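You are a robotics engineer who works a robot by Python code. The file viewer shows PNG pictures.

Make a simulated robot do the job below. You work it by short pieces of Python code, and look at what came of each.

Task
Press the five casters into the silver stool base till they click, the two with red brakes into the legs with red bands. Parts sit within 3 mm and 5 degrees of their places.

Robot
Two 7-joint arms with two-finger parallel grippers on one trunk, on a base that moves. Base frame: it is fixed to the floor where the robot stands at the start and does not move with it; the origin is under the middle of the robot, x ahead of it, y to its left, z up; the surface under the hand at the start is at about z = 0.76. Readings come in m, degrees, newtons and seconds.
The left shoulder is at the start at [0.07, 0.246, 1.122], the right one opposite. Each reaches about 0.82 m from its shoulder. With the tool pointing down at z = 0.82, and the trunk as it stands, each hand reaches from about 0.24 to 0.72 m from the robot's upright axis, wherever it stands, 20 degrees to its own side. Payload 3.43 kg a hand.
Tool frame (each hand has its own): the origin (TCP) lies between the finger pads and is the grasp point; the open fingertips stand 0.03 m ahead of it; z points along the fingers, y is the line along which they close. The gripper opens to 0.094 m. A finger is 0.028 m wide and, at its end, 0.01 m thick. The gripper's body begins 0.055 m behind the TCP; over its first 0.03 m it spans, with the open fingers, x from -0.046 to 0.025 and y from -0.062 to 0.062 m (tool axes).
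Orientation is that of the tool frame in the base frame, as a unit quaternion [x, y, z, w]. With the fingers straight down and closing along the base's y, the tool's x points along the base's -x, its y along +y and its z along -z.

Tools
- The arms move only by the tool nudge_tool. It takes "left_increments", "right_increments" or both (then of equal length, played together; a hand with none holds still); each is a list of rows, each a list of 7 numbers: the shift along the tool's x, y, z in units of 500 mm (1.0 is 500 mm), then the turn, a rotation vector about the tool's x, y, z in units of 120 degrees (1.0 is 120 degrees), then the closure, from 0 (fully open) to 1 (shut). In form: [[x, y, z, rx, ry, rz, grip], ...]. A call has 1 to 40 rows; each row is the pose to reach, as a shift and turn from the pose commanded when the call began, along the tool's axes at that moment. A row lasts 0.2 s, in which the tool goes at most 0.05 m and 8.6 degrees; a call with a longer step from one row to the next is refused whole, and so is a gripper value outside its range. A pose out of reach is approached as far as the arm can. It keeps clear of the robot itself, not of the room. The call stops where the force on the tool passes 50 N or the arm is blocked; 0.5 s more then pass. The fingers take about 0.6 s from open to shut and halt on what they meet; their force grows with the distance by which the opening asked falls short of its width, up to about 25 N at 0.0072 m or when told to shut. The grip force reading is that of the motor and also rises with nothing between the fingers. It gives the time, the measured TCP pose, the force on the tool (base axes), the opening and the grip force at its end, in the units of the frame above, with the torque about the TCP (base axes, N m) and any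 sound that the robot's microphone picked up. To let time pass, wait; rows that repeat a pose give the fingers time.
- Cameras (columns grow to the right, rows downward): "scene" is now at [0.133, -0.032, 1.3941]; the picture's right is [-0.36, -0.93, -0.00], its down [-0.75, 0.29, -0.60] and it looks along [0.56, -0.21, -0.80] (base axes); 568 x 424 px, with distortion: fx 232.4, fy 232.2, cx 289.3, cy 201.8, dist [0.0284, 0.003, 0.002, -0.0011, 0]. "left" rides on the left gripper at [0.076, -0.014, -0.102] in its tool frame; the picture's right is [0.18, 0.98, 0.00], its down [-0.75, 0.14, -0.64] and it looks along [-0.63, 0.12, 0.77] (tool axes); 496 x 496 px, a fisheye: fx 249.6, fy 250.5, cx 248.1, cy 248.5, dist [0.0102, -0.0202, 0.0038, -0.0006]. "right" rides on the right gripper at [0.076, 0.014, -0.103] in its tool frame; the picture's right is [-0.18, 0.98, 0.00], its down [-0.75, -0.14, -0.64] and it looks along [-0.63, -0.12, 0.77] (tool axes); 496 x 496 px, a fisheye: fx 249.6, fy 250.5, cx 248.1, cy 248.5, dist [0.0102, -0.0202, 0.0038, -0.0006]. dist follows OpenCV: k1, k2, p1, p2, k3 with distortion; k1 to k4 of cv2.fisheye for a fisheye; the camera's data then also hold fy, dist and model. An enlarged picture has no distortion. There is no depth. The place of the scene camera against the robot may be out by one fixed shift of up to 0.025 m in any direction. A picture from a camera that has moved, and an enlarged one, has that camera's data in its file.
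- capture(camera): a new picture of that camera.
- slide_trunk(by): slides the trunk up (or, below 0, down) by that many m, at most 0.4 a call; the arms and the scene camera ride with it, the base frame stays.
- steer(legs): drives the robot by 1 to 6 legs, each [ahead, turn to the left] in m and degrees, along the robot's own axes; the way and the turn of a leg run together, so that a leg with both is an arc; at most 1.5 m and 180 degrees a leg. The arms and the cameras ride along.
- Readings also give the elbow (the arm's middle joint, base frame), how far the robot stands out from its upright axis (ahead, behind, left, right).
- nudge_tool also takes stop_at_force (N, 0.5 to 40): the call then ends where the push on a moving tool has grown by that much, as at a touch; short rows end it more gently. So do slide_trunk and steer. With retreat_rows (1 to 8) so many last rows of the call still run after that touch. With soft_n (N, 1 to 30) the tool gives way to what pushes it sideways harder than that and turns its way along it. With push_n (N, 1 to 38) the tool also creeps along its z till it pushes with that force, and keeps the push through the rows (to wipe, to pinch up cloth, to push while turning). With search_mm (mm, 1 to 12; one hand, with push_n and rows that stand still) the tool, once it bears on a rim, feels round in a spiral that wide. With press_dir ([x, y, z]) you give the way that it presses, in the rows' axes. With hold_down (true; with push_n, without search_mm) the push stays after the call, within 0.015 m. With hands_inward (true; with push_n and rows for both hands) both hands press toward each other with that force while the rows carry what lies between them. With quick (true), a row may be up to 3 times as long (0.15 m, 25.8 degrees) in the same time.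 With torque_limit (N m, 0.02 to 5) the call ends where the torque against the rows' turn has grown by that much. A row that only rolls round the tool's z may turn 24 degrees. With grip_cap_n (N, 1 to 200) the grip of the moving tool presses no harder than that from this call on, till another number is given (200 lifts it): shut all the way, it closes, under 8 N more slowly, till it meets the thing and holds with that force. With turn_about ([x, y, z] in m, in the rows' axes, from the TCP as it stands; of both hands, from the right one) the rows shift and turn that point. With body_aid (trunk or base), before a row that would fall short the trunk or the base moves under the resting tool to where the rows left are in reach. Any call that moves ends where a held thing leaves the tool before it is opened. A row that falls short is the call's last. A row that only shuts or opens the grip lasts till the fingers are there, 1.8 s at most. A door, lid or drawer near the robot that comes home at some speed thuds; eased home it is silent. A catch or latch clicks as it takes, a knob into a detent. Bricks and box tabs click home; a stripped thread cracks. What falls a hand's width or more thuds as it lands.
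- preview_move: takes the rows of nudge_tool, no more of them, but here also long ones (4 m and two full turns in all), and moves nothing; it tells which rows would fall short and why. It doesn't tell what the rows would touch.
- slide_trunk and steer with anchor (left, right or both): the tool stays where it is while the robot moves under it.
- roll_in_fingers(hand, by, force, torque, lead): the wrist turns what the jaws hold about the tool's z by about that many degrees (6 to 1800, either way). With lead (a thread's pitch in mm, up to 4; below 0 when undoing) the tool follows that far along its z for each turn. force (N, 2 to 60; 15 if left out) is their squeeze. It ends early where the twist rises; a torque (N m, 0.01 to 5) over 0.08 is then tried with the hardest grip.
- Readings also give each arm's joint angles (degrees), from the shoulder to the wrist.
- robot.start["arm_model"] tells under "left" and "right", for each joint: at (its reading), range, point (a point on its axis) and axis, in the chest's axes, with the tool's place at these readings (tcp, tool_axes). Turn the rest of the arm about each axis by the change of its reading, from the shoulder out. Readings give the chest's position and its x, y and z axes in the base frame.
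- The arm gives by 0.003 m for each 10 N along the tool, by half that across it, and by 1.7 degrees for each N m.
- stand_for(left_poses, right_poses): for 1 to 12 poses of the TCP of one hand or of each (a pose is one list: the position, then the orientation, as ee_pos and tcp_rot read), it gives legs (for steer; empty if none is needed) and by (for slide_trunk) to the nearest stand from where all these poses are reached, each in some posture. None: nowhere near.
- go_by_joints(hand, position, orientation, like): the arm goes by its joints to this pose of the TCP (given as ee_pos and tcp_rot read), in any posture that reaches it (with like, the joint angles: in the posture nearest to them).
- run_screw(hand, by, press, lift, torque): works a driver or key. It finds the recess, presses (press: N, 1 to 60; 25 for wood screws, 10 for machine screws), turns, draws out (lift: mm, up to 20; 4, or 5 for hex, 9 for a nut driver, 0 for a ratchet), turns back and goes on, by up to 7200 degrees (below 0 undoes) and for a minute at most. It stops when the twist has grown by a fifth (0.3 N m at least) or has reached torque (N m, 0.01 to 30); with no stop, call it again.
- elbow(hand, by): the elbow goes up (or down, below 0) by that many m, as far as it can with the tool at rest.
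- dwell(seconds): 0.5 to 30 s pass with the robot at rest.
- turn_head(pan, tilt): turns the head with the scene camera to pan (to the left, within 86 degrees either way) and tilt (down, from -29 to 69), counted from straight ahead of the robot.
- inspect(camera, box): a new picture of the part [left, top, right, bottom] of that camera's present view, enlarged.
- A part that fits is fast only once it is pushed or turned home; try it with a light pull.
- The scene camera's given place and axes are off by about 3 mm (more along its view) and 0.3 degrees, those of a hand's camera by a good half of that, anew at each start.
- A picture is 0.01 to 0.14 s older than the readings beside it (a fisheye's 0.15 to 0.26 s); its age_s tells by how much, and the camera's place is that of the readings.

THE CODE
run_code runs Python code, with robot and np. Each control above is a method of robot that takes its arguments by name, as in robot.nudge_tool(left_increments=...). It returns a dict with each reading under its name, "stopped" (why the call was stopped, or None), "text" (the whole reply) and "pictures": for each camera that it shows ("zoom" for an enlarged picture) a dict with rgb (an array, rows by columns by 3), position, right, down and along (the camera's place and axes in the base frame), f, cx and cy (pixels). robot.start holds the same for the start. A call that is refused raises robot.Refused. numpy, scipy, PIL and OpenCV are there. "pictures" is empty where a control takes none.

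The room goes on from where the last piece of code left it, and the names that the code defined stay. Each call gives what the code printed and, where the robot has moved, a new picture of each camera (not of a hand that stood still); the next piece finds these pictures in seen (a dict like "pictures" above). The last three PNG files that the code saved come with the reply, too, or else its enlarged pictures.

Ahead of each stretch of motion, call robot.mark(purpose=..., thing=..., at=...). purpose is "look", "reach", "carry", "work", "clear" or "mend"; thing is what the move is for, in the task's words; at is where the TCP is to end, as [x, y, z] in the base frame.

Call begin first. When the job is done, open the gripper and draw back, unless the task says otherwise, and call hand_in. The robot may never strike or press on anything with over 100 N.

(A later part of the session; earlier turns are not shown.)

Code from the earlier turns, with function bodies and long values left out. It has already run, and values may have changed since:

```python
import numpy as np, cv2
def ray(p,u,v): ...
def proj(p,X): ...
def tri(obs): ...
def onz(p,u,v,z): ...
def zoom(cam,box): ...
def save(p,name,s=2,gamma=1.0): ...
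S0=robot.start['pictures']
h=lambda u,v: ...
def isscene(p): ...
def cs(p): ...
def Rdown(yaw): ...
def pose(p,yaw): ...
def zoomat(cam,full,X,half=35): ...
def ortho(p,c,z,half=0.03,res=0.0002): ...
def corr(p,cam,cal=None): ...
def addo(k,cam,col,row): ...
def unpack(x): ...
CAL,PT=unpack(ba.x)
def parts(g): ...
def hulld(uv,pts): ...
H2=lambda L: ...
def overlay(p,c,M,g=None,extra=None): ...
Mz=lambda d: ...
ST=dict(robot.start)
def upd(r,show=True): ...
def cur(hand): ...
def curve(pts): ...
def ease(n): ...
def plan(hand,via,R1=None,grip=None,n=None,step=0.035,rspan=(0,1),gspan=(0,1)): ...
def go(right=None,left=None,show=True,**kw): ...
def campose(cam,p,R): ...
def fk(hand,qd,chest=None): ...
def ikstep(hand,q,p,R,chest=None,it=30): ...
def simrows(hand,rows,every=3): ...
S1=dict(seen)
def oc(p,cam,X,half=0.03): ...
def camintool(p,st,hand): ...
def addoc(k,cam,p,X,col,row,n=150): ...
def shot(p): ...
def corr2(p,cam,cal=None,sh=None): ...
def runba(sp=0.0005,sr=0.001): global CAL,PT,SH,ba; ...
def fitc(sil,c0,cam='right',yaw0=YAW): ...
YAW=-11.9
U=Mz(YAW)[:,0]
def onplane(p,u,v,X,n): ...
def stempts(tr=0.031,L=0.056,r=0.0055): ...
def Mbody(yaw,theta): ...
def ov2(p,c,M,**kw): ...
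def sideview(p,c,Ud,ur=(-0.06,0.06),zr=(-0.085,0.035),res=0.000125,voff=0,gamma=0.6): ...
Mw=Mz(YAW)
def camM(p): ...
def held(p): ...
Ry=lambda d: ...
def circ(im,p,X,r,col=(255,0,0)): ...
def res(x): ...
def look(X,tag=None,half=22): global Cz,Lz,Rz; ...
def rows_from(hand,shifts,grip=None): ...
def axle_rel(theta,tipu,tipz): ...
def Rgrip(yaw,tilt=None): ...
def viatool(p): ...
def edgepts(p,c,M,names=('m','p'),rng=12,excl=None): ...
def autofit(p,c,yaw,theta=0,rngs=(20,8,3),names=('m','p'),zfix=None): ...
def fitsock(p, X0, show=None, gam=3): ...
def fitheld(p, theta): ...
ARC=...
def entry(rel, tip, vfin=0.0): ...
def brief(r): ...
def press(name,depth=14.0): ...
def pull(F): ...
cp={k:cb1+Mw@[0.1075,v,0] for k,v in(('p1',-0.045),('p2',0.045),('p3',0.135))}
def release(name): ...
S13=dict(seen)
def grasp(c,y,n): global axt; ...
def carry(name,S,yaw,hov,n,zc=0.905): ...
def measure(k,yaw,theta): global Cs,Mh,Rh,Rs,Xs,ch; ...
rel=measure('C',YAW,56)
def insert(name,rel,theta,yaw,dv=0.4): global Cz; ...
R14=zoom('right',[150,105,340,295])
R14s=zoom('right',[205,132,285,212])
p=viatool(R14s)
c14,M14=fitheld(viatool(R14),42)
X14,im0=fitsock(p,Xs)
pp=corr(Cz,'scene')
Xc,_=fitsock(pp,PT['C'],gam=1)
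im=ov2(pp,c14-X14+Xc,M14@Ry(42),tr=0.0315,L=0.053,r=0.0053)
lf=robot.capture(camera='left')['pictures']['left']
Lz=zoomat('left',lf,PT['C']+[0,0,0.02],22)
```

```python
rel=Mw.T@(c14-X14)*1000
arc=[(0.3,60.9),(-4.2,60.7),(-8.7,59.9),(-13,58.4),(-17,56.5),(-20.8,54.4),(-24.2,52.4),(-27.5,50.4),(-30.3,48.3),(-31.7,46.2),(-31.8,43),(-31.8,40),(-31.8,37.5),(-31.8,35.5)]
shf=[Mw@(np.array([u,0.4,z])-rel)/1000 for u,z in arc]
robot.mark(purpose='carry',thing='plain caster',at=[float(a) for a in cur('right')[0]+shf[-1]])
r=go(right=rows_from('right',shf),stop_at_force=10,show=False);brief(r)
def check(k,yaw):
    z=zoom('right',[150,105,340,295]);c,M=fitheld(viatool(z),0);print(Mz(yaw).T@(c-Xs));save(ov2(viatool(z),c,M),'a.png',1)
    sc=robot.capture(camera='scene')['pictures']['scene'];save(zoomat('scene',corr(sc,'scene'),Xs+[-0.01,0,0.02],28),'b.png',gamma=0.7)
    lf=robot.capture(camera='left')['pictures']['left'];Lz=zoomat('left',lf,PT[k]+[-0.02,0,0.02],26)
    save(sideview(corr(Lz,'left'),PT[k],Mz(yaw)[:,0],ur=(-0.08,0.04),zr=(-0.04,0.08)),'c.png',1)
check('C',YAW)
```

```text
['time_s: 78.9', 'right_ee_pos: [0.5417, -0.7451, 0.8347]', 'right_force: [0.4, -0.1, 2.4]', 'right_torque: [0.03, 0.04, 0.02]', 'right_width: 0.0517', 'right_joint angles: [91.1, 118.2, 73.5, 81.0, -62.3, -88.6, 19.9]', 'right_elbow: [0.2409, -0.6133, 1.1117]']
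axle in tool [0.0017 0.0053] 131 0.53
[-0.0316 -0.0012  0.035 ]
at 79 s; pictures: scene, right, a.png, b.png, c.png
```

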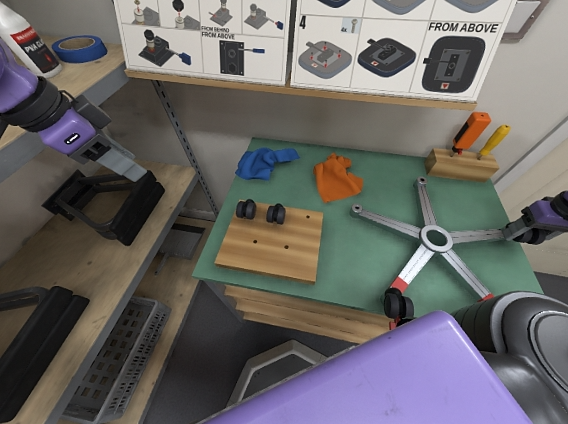

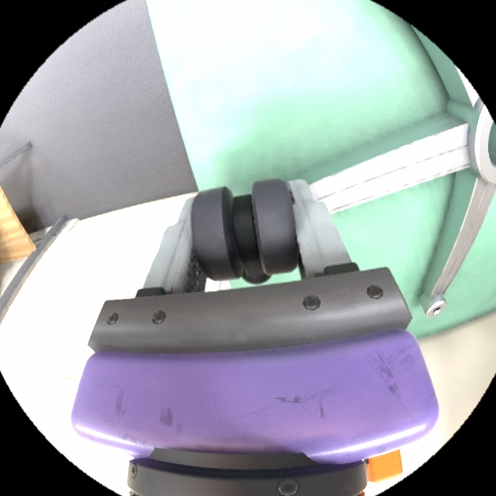

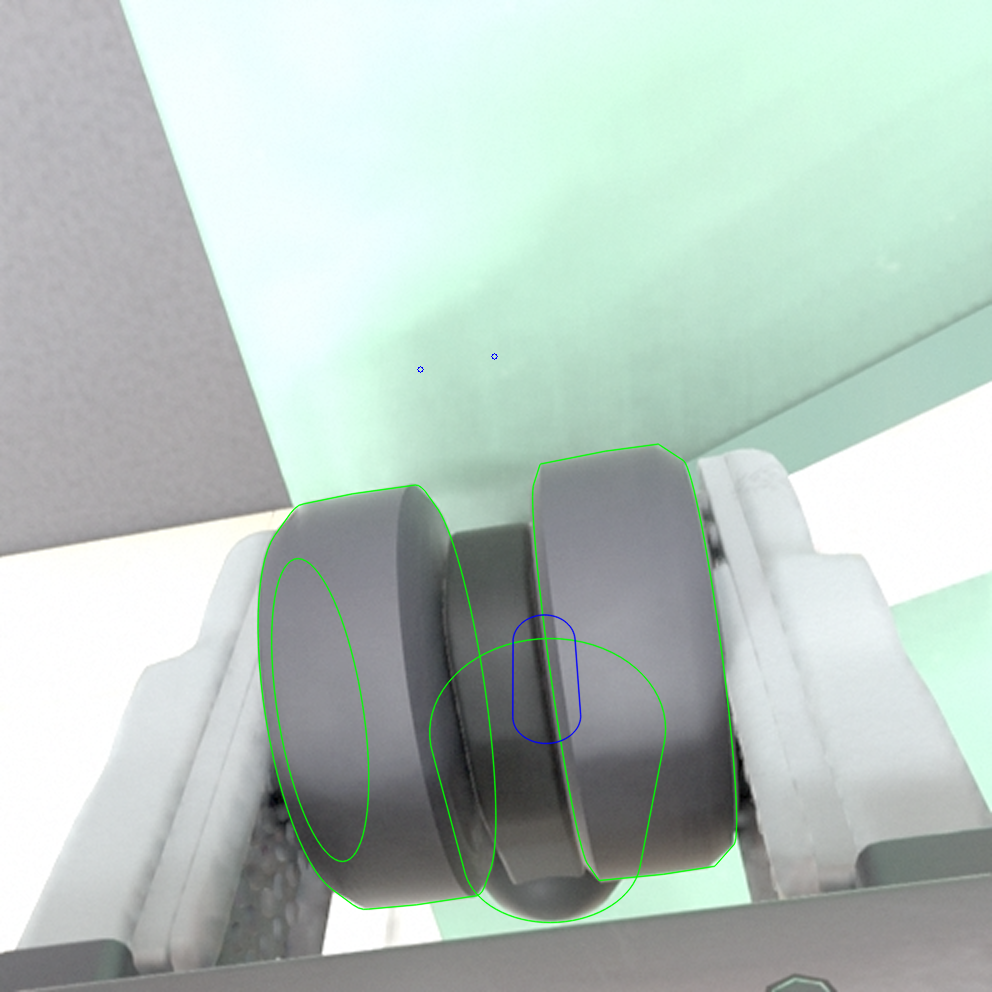

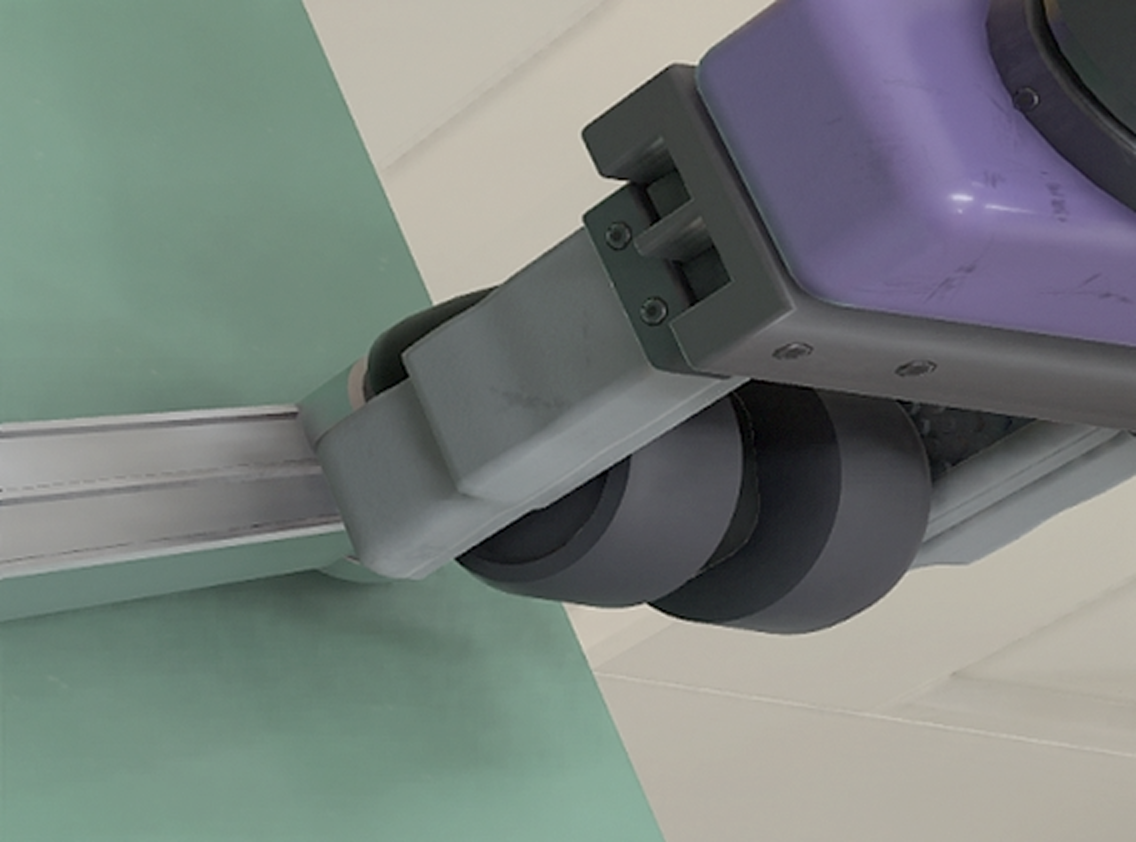

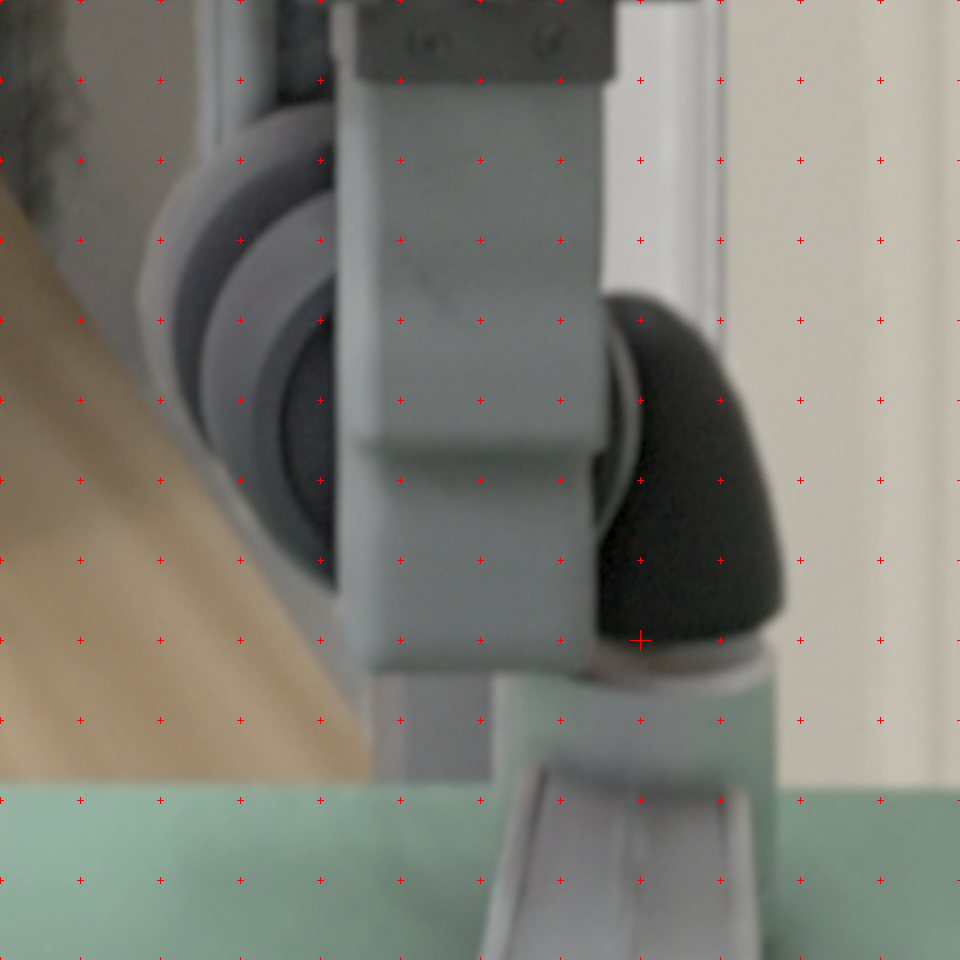

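```python
def pull(up):
    r=go(right=rows_from('right',[np.array([0,0,z*up/1000]) for z in (0.35,0.7,0.92,1,1,1)]),show=False);brief(r);return r
def presspull(name,depth=14.5):
    F0=ST['right_force'][2]
    r=press(name,depth)
    if ('snap' in r['text'] or 'click' in r['text']) and r['stopped'] is None:
        r=pull(depth+0.2+0.3*max(F0,0))
    return r
r=presspull('plain caster');check('C',YAW)
```

```text
['time_s: 80.4', 'right_ee_pos: [0.54, -0.7444, 0.833]', 'right_force: [0.8, -6.9, 30.6]', 'right_torque: [0.12, -0.01, -0.06]', 'right_width: 0.0518', 'right_joint angles: [91.4, 117.7, 72.5, 80.1, -62.4, -87.1, 19.0]', 'right_elbow: [0.2409, -0.615, 1.1122]', 'heard: snap']
['time_s: 81.7', 'right_ee_pos: [0.5401, -0.7445, 0.8331]', 'right_force: [-2.4, 1.0, -4.2]', 'right_mean force: [-2.76, 2.03, -4.49]', 'right_torque: [-0.01, 0.03, -0.1]', 'right_width: 0.0517', 'right_joint angles: [90.6, 118.2, 73.5, 81.1, -62.2, -88.3, 20.0]', 'right_elbow: [0.243, -0.6156, 1.1148]']
axle in tool [0.0012 0.0047] 131 0.7
[-0.0328 -0.0009  0.0339]
at 82 s; pictures: scene, a.png, b.png, c.png
```

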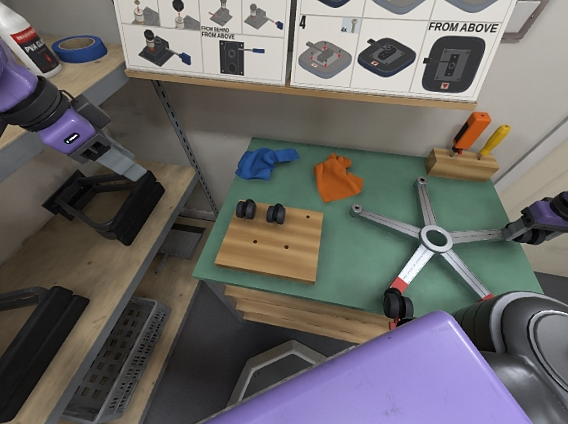

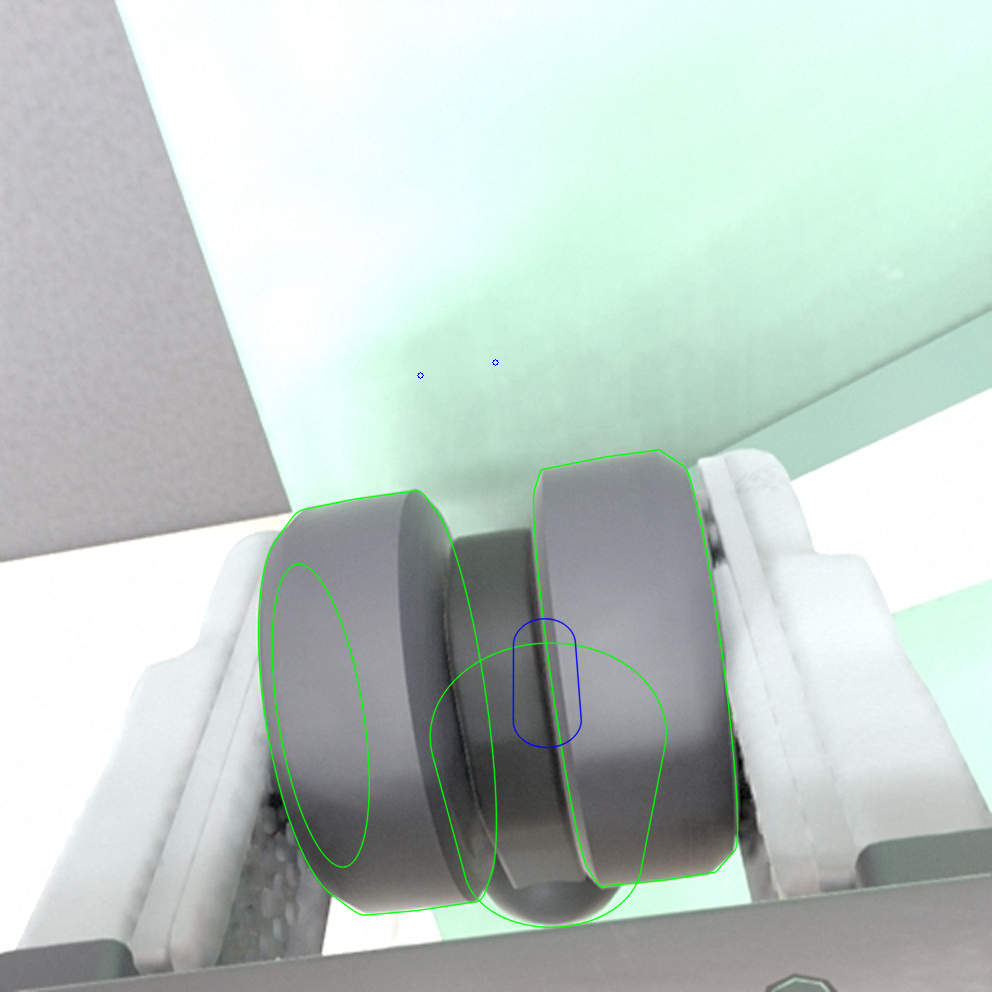

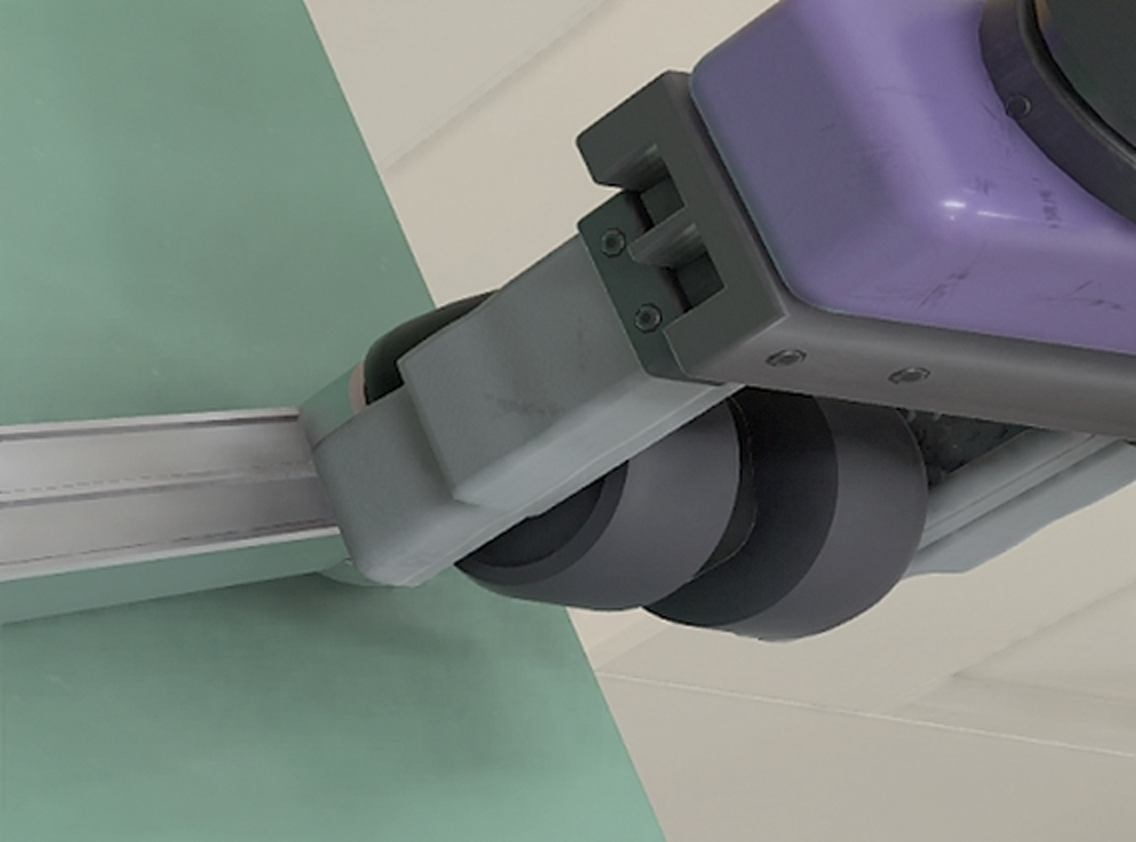

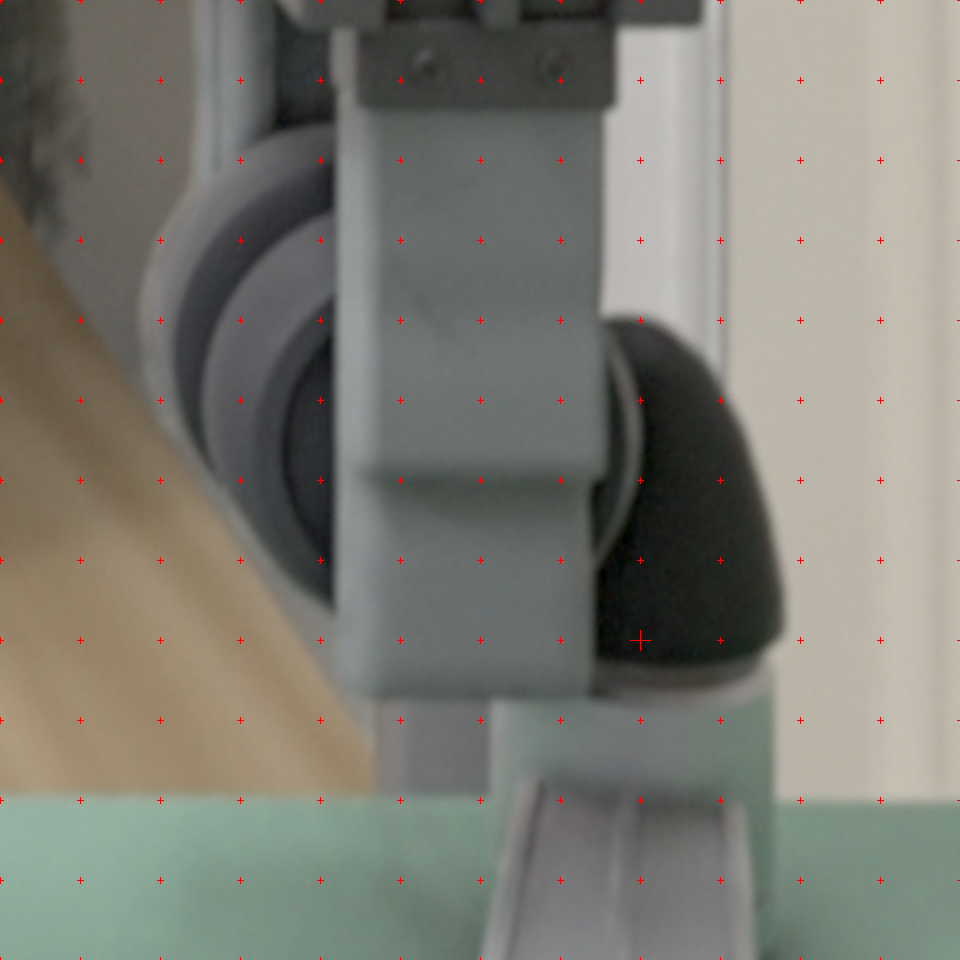

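```python
a_,b_=corr(S0['scene'],'scene'),corr(S13['scene'],'scene')
print('handle top',tri([(a_,384,71),(b_,481,115)]),'rack corner',tri([(a_,362,110),(corr(seen['scene'],'scene'),437,153)]),onz(corr(seen['scene'],'scene'),428,176,0.76))
r=release('plain caster')
def reach(c,n):
    p0,R0=cur('right');tg=c+Mw@[0.003,0,0.066];d=tg-p0;d[2]=0;d/=np.linalg.norm(d)
    a=p0+0.02*d;a[2]=0.925;b=tg-0.03*d;b[2]=0.92
    robot.mark(purpose='reach',thing='plain caster',at=[float(v) for v in c])
    r=go(right=plan('right',[p0+[0,0,0.065],a,b,tg],Rdown(YAW),n=n,rspan=(0.2,0.9)),show=False);brief(r)
    z=zoom('right',[170,95,320,245]);p=viatool(z);c,y=autofit(p,c,YAW);save(overlay(p,c,Mz(y)),'a.png',1);return c,y
c_,y_=reach(cp['p2'],23);print(c_-cp['p2'])
```

```text
handle top (array([ 0.8914, -0.7233,  0.9527]), [0.0009068328036936609, 0.000906832803693639]) rack corner (array([ 0.8819, -0.6611,  0.808 ]), [0.0019618733789735416, 0.001961873378973527]) [ 0.8155 -0.6249  0.76  ]
['time_s: 87.6', 'right_ee_pos: [0.6189, -0.0829, 0.8864]', 'right_force: [0.0, 0.7, -0.5]', 'right_torque: [0.0, 0.01, 0.0]', 'right_width: 0.0737', 'right_joint angles: [79.8, 41.6, 94.7, 103.1, -62.8, -109.3, 127.9]', 'right_elbow: [0.5342, -0.4058, 1.0826]']
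fit [ 0.6171 -0.0811  0.8195] -11.83 139 0.25
[ 0.0006  0.0007 -0.0025]
at 88 s; pictures: scene, right, a.png
```

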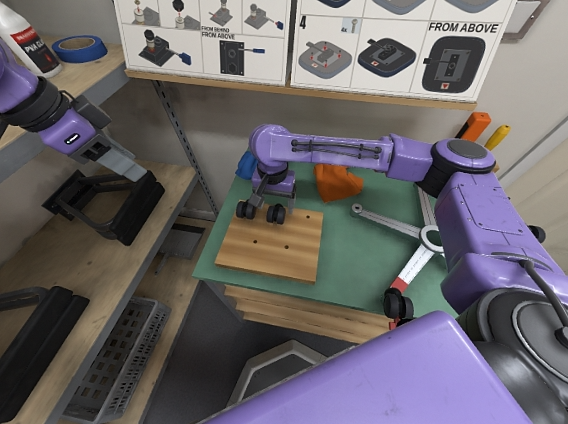

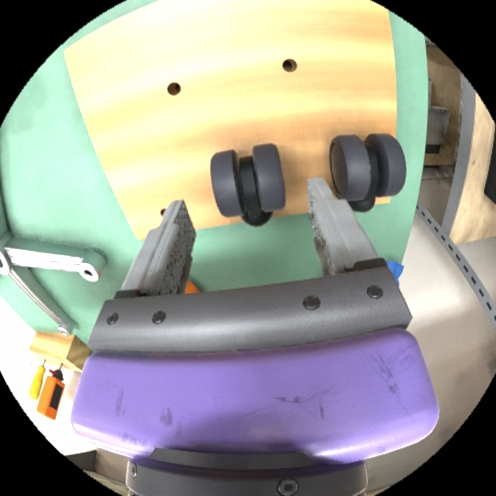

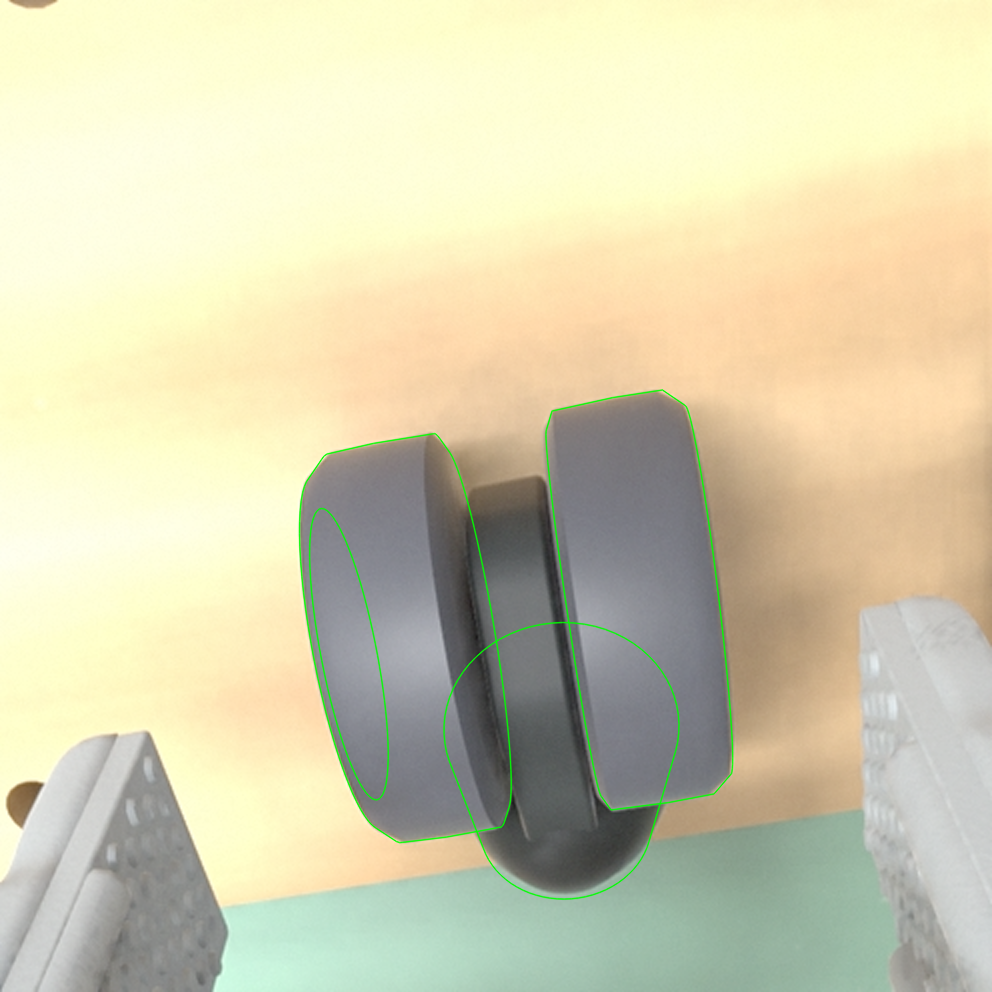

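```python
c_[2]=0.8205
grasp(c_,y_,5)
carry('plain caster',PT['D']+[0.0005,0,0],YAW,np.array([0.038,0.015,0.074]),20)
rel=measure('D',YAW,57)
```

```text
['time_s: 89.9', 'right_ee_pos: [0.6194, -0.0806, 0.8262]', 'right_force: [-1.2, -1.2, -0.2]', 'right_torque: [-0.01, -0.01, 0.0]', 'right_width: 0.052', 'right_joint angles: [72.0, 40.2, 94.5, 99.8, -72.7, -102.6, 122.7]', 'right_elbow: [0.5289, -0.4038, 1.053]']
axle in tool [0.0031 0.0045] 99 0.49
every row is in reach
['time_s: 93.9', 'right_ee_pos: [0.7183, -0.3641, 0.9098]', 'right_force: [-0.3, 0.2, -1.2]', 'right_torque: [-0.01, -0.02, -0.01]', 'right_width: 0.0518', 'right_joint angles: [77.1, 76.1, 101.3, 95.6, -58.1, -108.1, 84.3]', 'right_elbow: [0.442, -0.5507, 1.1086]', 'the right wrist leant on something, up to 42 N', 'stopped in row 14 (right hand): the arm was blocked (hand on something outside); the commanded pose is now the measured one']
[ 0.8092 -0.5666  0.8729]
axle in tool [0.0032 0.006 ] 121 0.51
Traceback (most recent call last):
  File "code49", line 5, in <module>
    rel=measure('D',YAW,57)
  File "code43", line 6, in measure
    Xs,im=fitsock(viatool(Rs),PT[k]);rel=Mz(yaw).T@(ch-Xs)*1000;print(rel)
          ~~~~~~~^^^^^^^^^^^^^^^^^^^
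  File "code36", line 16, in fitsock
    f=least_squares(lambda x:np.hypot(pts[:,0]-x[0],pts[:,1]-x[1])-pts[:,2]*x[2]-x[3]*np.where(pts[:,2]>100,1,-1),[0,0,1,0],loss='cauchy',f_scale=0.7)
  File "code36", line 16, in <lambda>
    f=least_squares(lambda x:np.hypot(pts[:,0]-x[0],pts[:,1]-x[1])-pts[:,2]*x[2]-x[3]*np.where(pts[:,2]>100,1,-1),[0,0,1,0],loss='cauchy',f_scale=0.7)
                                      ~~~^^^^^
IndexError: too many indices for array: array is 1-dimensional, but 2 were indexed
at 94 s; hardest press of base, trunk or arm so far: 37 N; pictures: scene, right, 213_zoom.png, 216_zoom.png, 217_zoom.png
```

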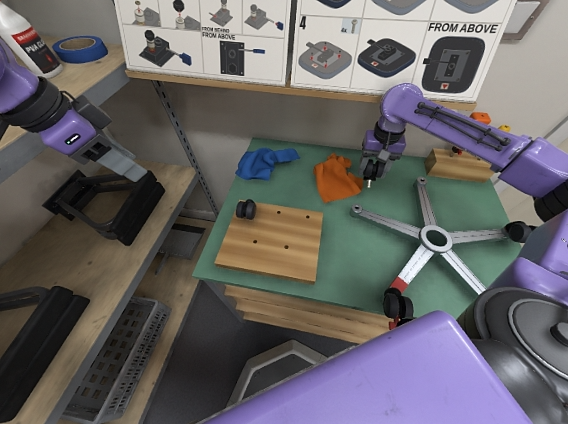

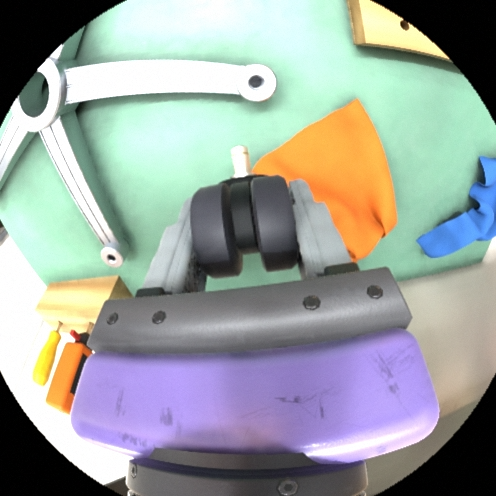

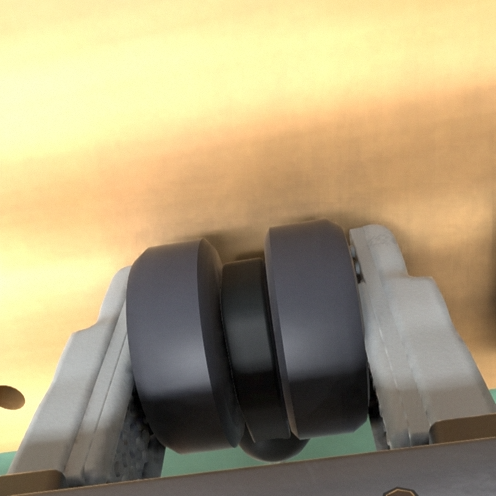

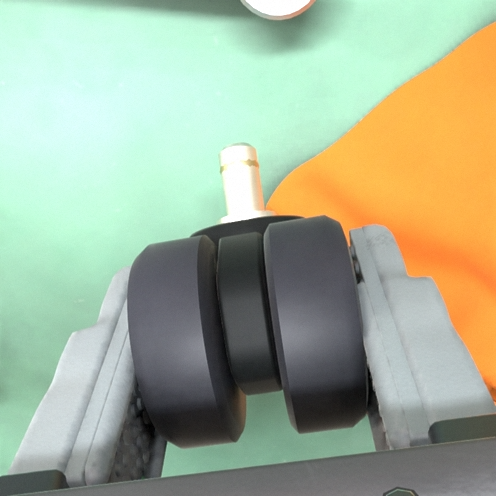

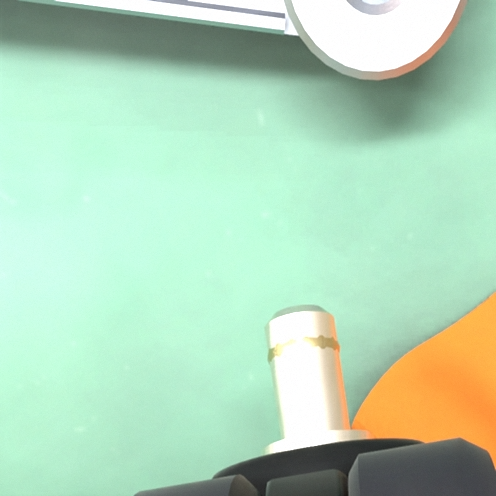

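```python
S15=dict(seen)
Cl=zoom('scene',[110,0,500,200]);save(Cl,'a.png')
def crop(p,u,v,w=30,s_=8):
    im=cv2.getRectSubPix(p['rgb'],(2*w+1,2*w+1),(u,v));im=cv2.resize(im,None,fx=s_,fy=s_,interpolation=cv2.INTER_CUBIC);n=im.shape[0]//2
    cv2.drawMarker(im,(n,n),(255,0,0),cv2.MARKER_CROSS,14,1);return im
save(np.vstack([np.hstack([crop(S1['scene'],47,80),crop(S1['scene'],378,61),crop(S1['scene'],225,70)]),np.hstack([crop(S13['scene'],127,74),crop(S13['scene'],475,107),crop(S13['scene'],288,90)])]),'b.png',1)
Ll=zoom('left',[330,230,496,450]);save(Ll,'c.png',gamma=0.7)
print(ST['text'])
```

```text
time_s: 93.9
left_ee_pos: [0.5575, 0.1764, 1.1002]
left_tcp_rot: [0.406, 0.901, -0.066, 0.14]
left_force: [0.4, 0.1, -0.1]
left_torque: [-0.01, 0.01, -0.02]
left_width: 0.0418
left_grip_force: 0.1
left_joint angles: [137.8, 37.4, 54.7, 96.5, -23.7, -81.1, -0.8]
left_elbow: [0.2093, 0.3438, 1.2945]
right_ee_pos: [0.7183, -0.3641, 0.9098]
right_tcp_rot: [0.097, 0.995, 0.003, -0.002]
right_force: [-0.3, 0.2, -1.2]
right_torque: [-0.01, -0.02, -0.01]
right_width: 0.0518
right_grip_force: 25.0
right_joint angles: [77.1, 76.1, 101.3, 95.6, -58.1, -108.1, 84.3]
right_elbow: [0.442, -0.5507, 1.1086]
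right joints allow a turn about the tool's z of: [90.0, -260.0]
the right wrist leant on something, up to 42 N
trunk travel left (down, up): [-0.703, 0.137]
robot x, y, heading: [0.1065, -0.1138, 19.2]
stands out: [0.566, 0.272, 0.482, 0.583]
chest position: [0.1096, -0.1166, 1.1226]
chest axes: [[0.9427, 0.3336, 0.0005], [-0.3336, 0.9427, -0.0002], [-0.0006, 0.0, 1.0]]
head pan, tilt: [-20.9, 53.3]
hardest press of base, trunk or arm so far: 37 N
stops so far: 1
stopped in row 14 (right hand): the arm was blocked (hand on something outside); the commanded pose is now the measured one
at 94 s; hardest press of base, trunk or arm so far: 37 N; pictures: a.png, b.png, c.png
```

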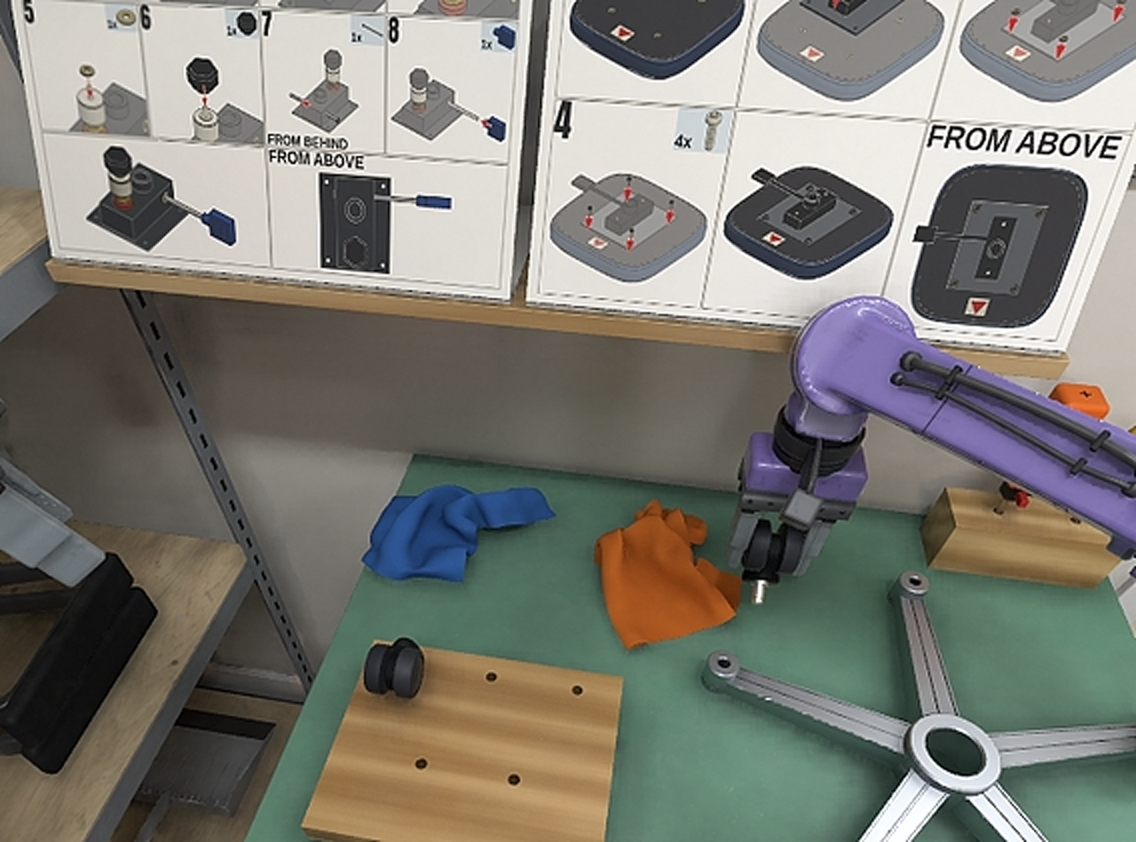

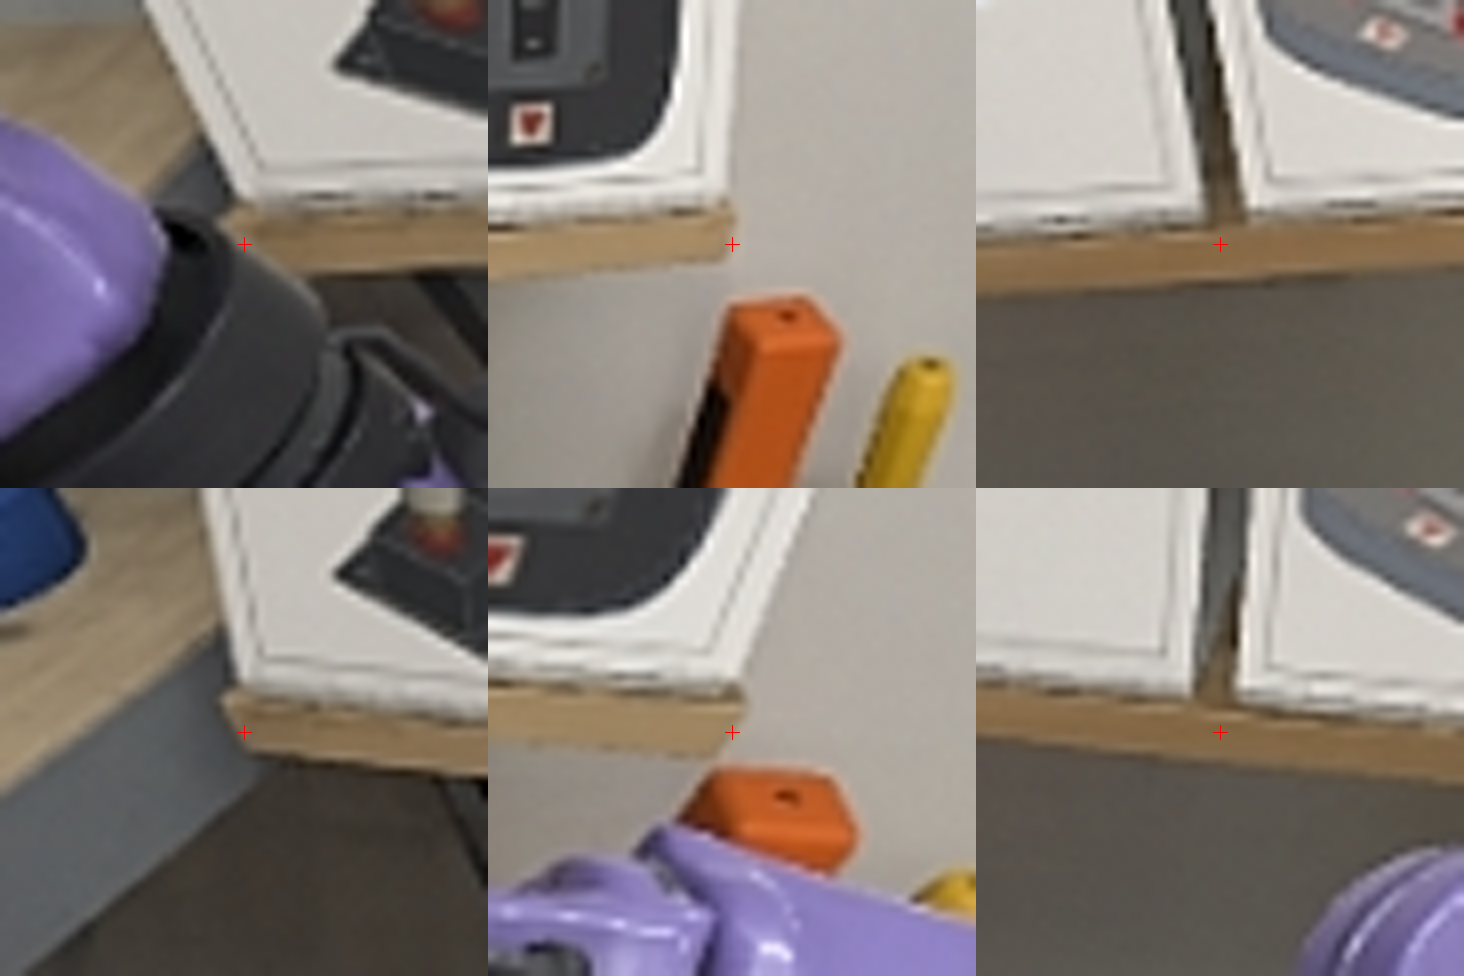

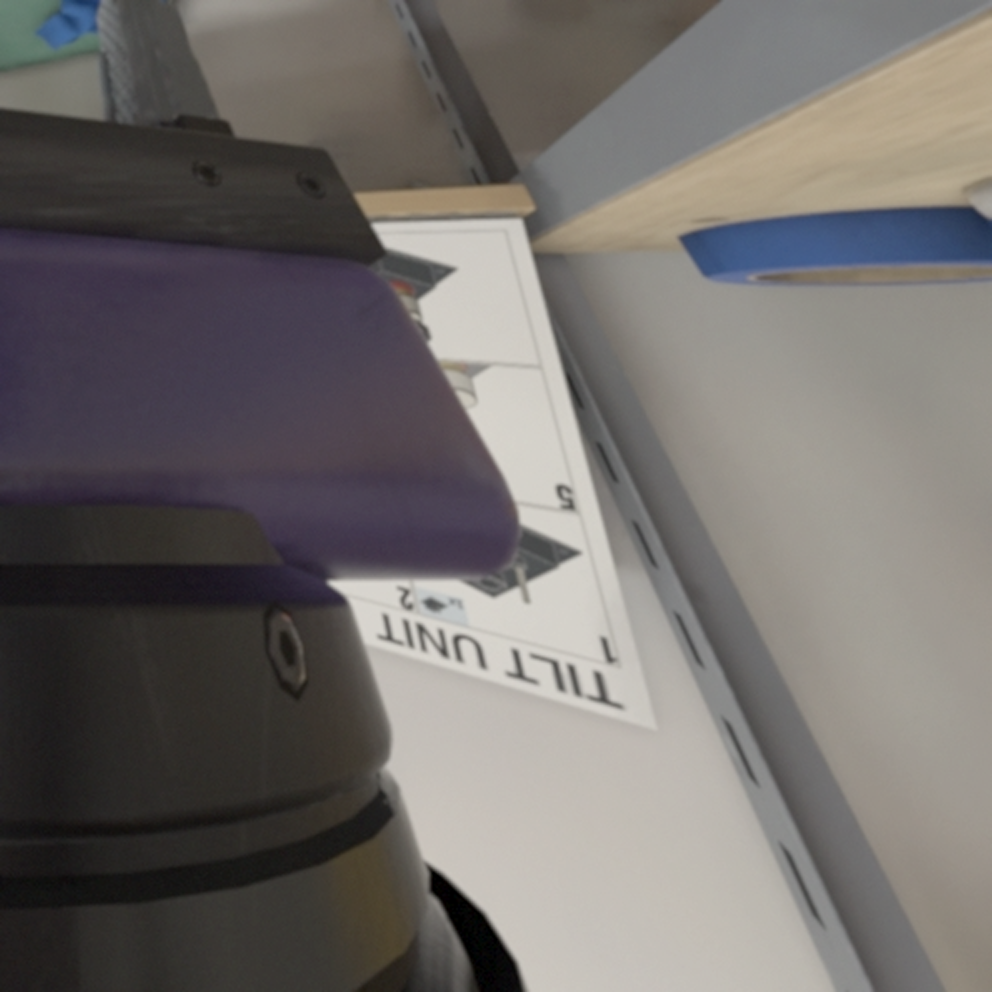

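```python
a_,b_,c_s=corr(S1['scene'],'scene'),corr(S13['scene'],'scene'),corr(Cl,'scene')
cr=lambda u,v,x,y:(u+(x%488-244)/8,v+(y%488-244)/8)
for nm,o in dict(rtop=[(a_,*cr(378,61,735,222)),(b_,*cr(475,107,745,705))],rbot=[(a_,*cr(378,61,727,258)),(b_,*cr(475,107,718,757))],
   gap=[(a_,*cr(225,70,1248,222)),(b_,*cr(288,90,1236,706))],lbot=[(c_s,*h(53,281)),(corr(Ll,'left'),*h(523,184))],ltop=[(c_s,*h(45,262)),(corr(Ll,'left'),*h(535,213))]).items():
    X,e=tri(o);print(nm,X,Mw.T@X,np.round(e,4))
t,Rt,Pj,Aj=fk('right',ST['right_joint angles']);print('joints uvz\n',Pj@Mw,'\naxes\n',Aj@Mw,Mw.T@t)
print('D',Mw.T@PT['D'],'E',Mw.T@PT['E'],'C',Mw.T@PT['C'])
Cw=zoom('scene',[340,65,480,195]);pp=corr(Cw,'scene');im=cv2.resize(Cw['rgb'],None,fx=2,fy=2,interpolation=cv2.INTER_CUBIC)
for X in list(Pj[4:])+[Pj[5]+s_*Aj[5] for s_ in(-0.05,0.05)]:
    q=(proj(pp,X)[0]+.5)*2;cv2.circle(im,(int(q[0]),int(q[1])),4,(0,255,0),-1)
q=(proj(pp,Pj[5])[0]+.5)*2;cv2.circle(im,(int(q[0]),int(q[1])),int(2*pp['f']*0.05/((Pj[5]-pp['position'])@pp['along'])),(0,255,0),1)
save(im,'a.png',1)
d=np.abs(S15['scene']['rgb'].astype(int)-S13['scene']['rgb']).clip(0,85).astype(np.uint8)*3;save(d,'b.png')
```

```text
rtop [ 0.7752 -0.5812  1.0627] [ 0.8783 -0.4089  1.0627] [0.0009 0.0009]
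rbot [ 0.7405 -0.5532  1.0678] [ 0.8386 -0.3886  1.0678] [0.0008 0.0008]
gap [ 0.8186 -0.1272  1.0912] [0.8272 0.0444 1.0912] [0.0006 0.0006]
lbot [0.9073 0.3056 1.0746] [0.8248 0.4861 1.0746] [0.0005 0.0005]
ltop [0.9069 0.3037 1.0925] [0.8248 0.4842 1.0925] [0.0005 0.0005]
joints uvz
 [[ 0.283  -0.206   1.1228]
 [ 0.3191 -0.2651  1.1228]
 [ 0.3803 -0.3264  1.1183]
 [ 0.5443 -0.4487  1.1068]
 [ 0.635  -0.3849  1.1035]
 [ 0.7793 -0.2091  1.0999]
 [ 0.7791 -0.2088  1.0449]] 
axes
 [[ 0.5208 -0.8537  0.0004]
 [-0.1899 -0.1163 -0.9749]
 [ 0.7055 -0.7067 -0.053 ]
 [ 0.0524 -0.0226  0.9984]
 [ 0.6345  0.7728 -0.0157]
 [ 0.8603 -0.0694 -0.5051]
 [-0.0051  0.0063 -1.    ]] [ 0.7784 -0.2079  0.9099]
D [ 0.867  -0.4027  0.7945] E [ 0.7113 -0.1894  0.7945] C [ 0.7123 -0.6167  0.7945]
at 94 s; hardest press of base, trunk or arm so far: 37 N; pictures: a.png, b.png
```

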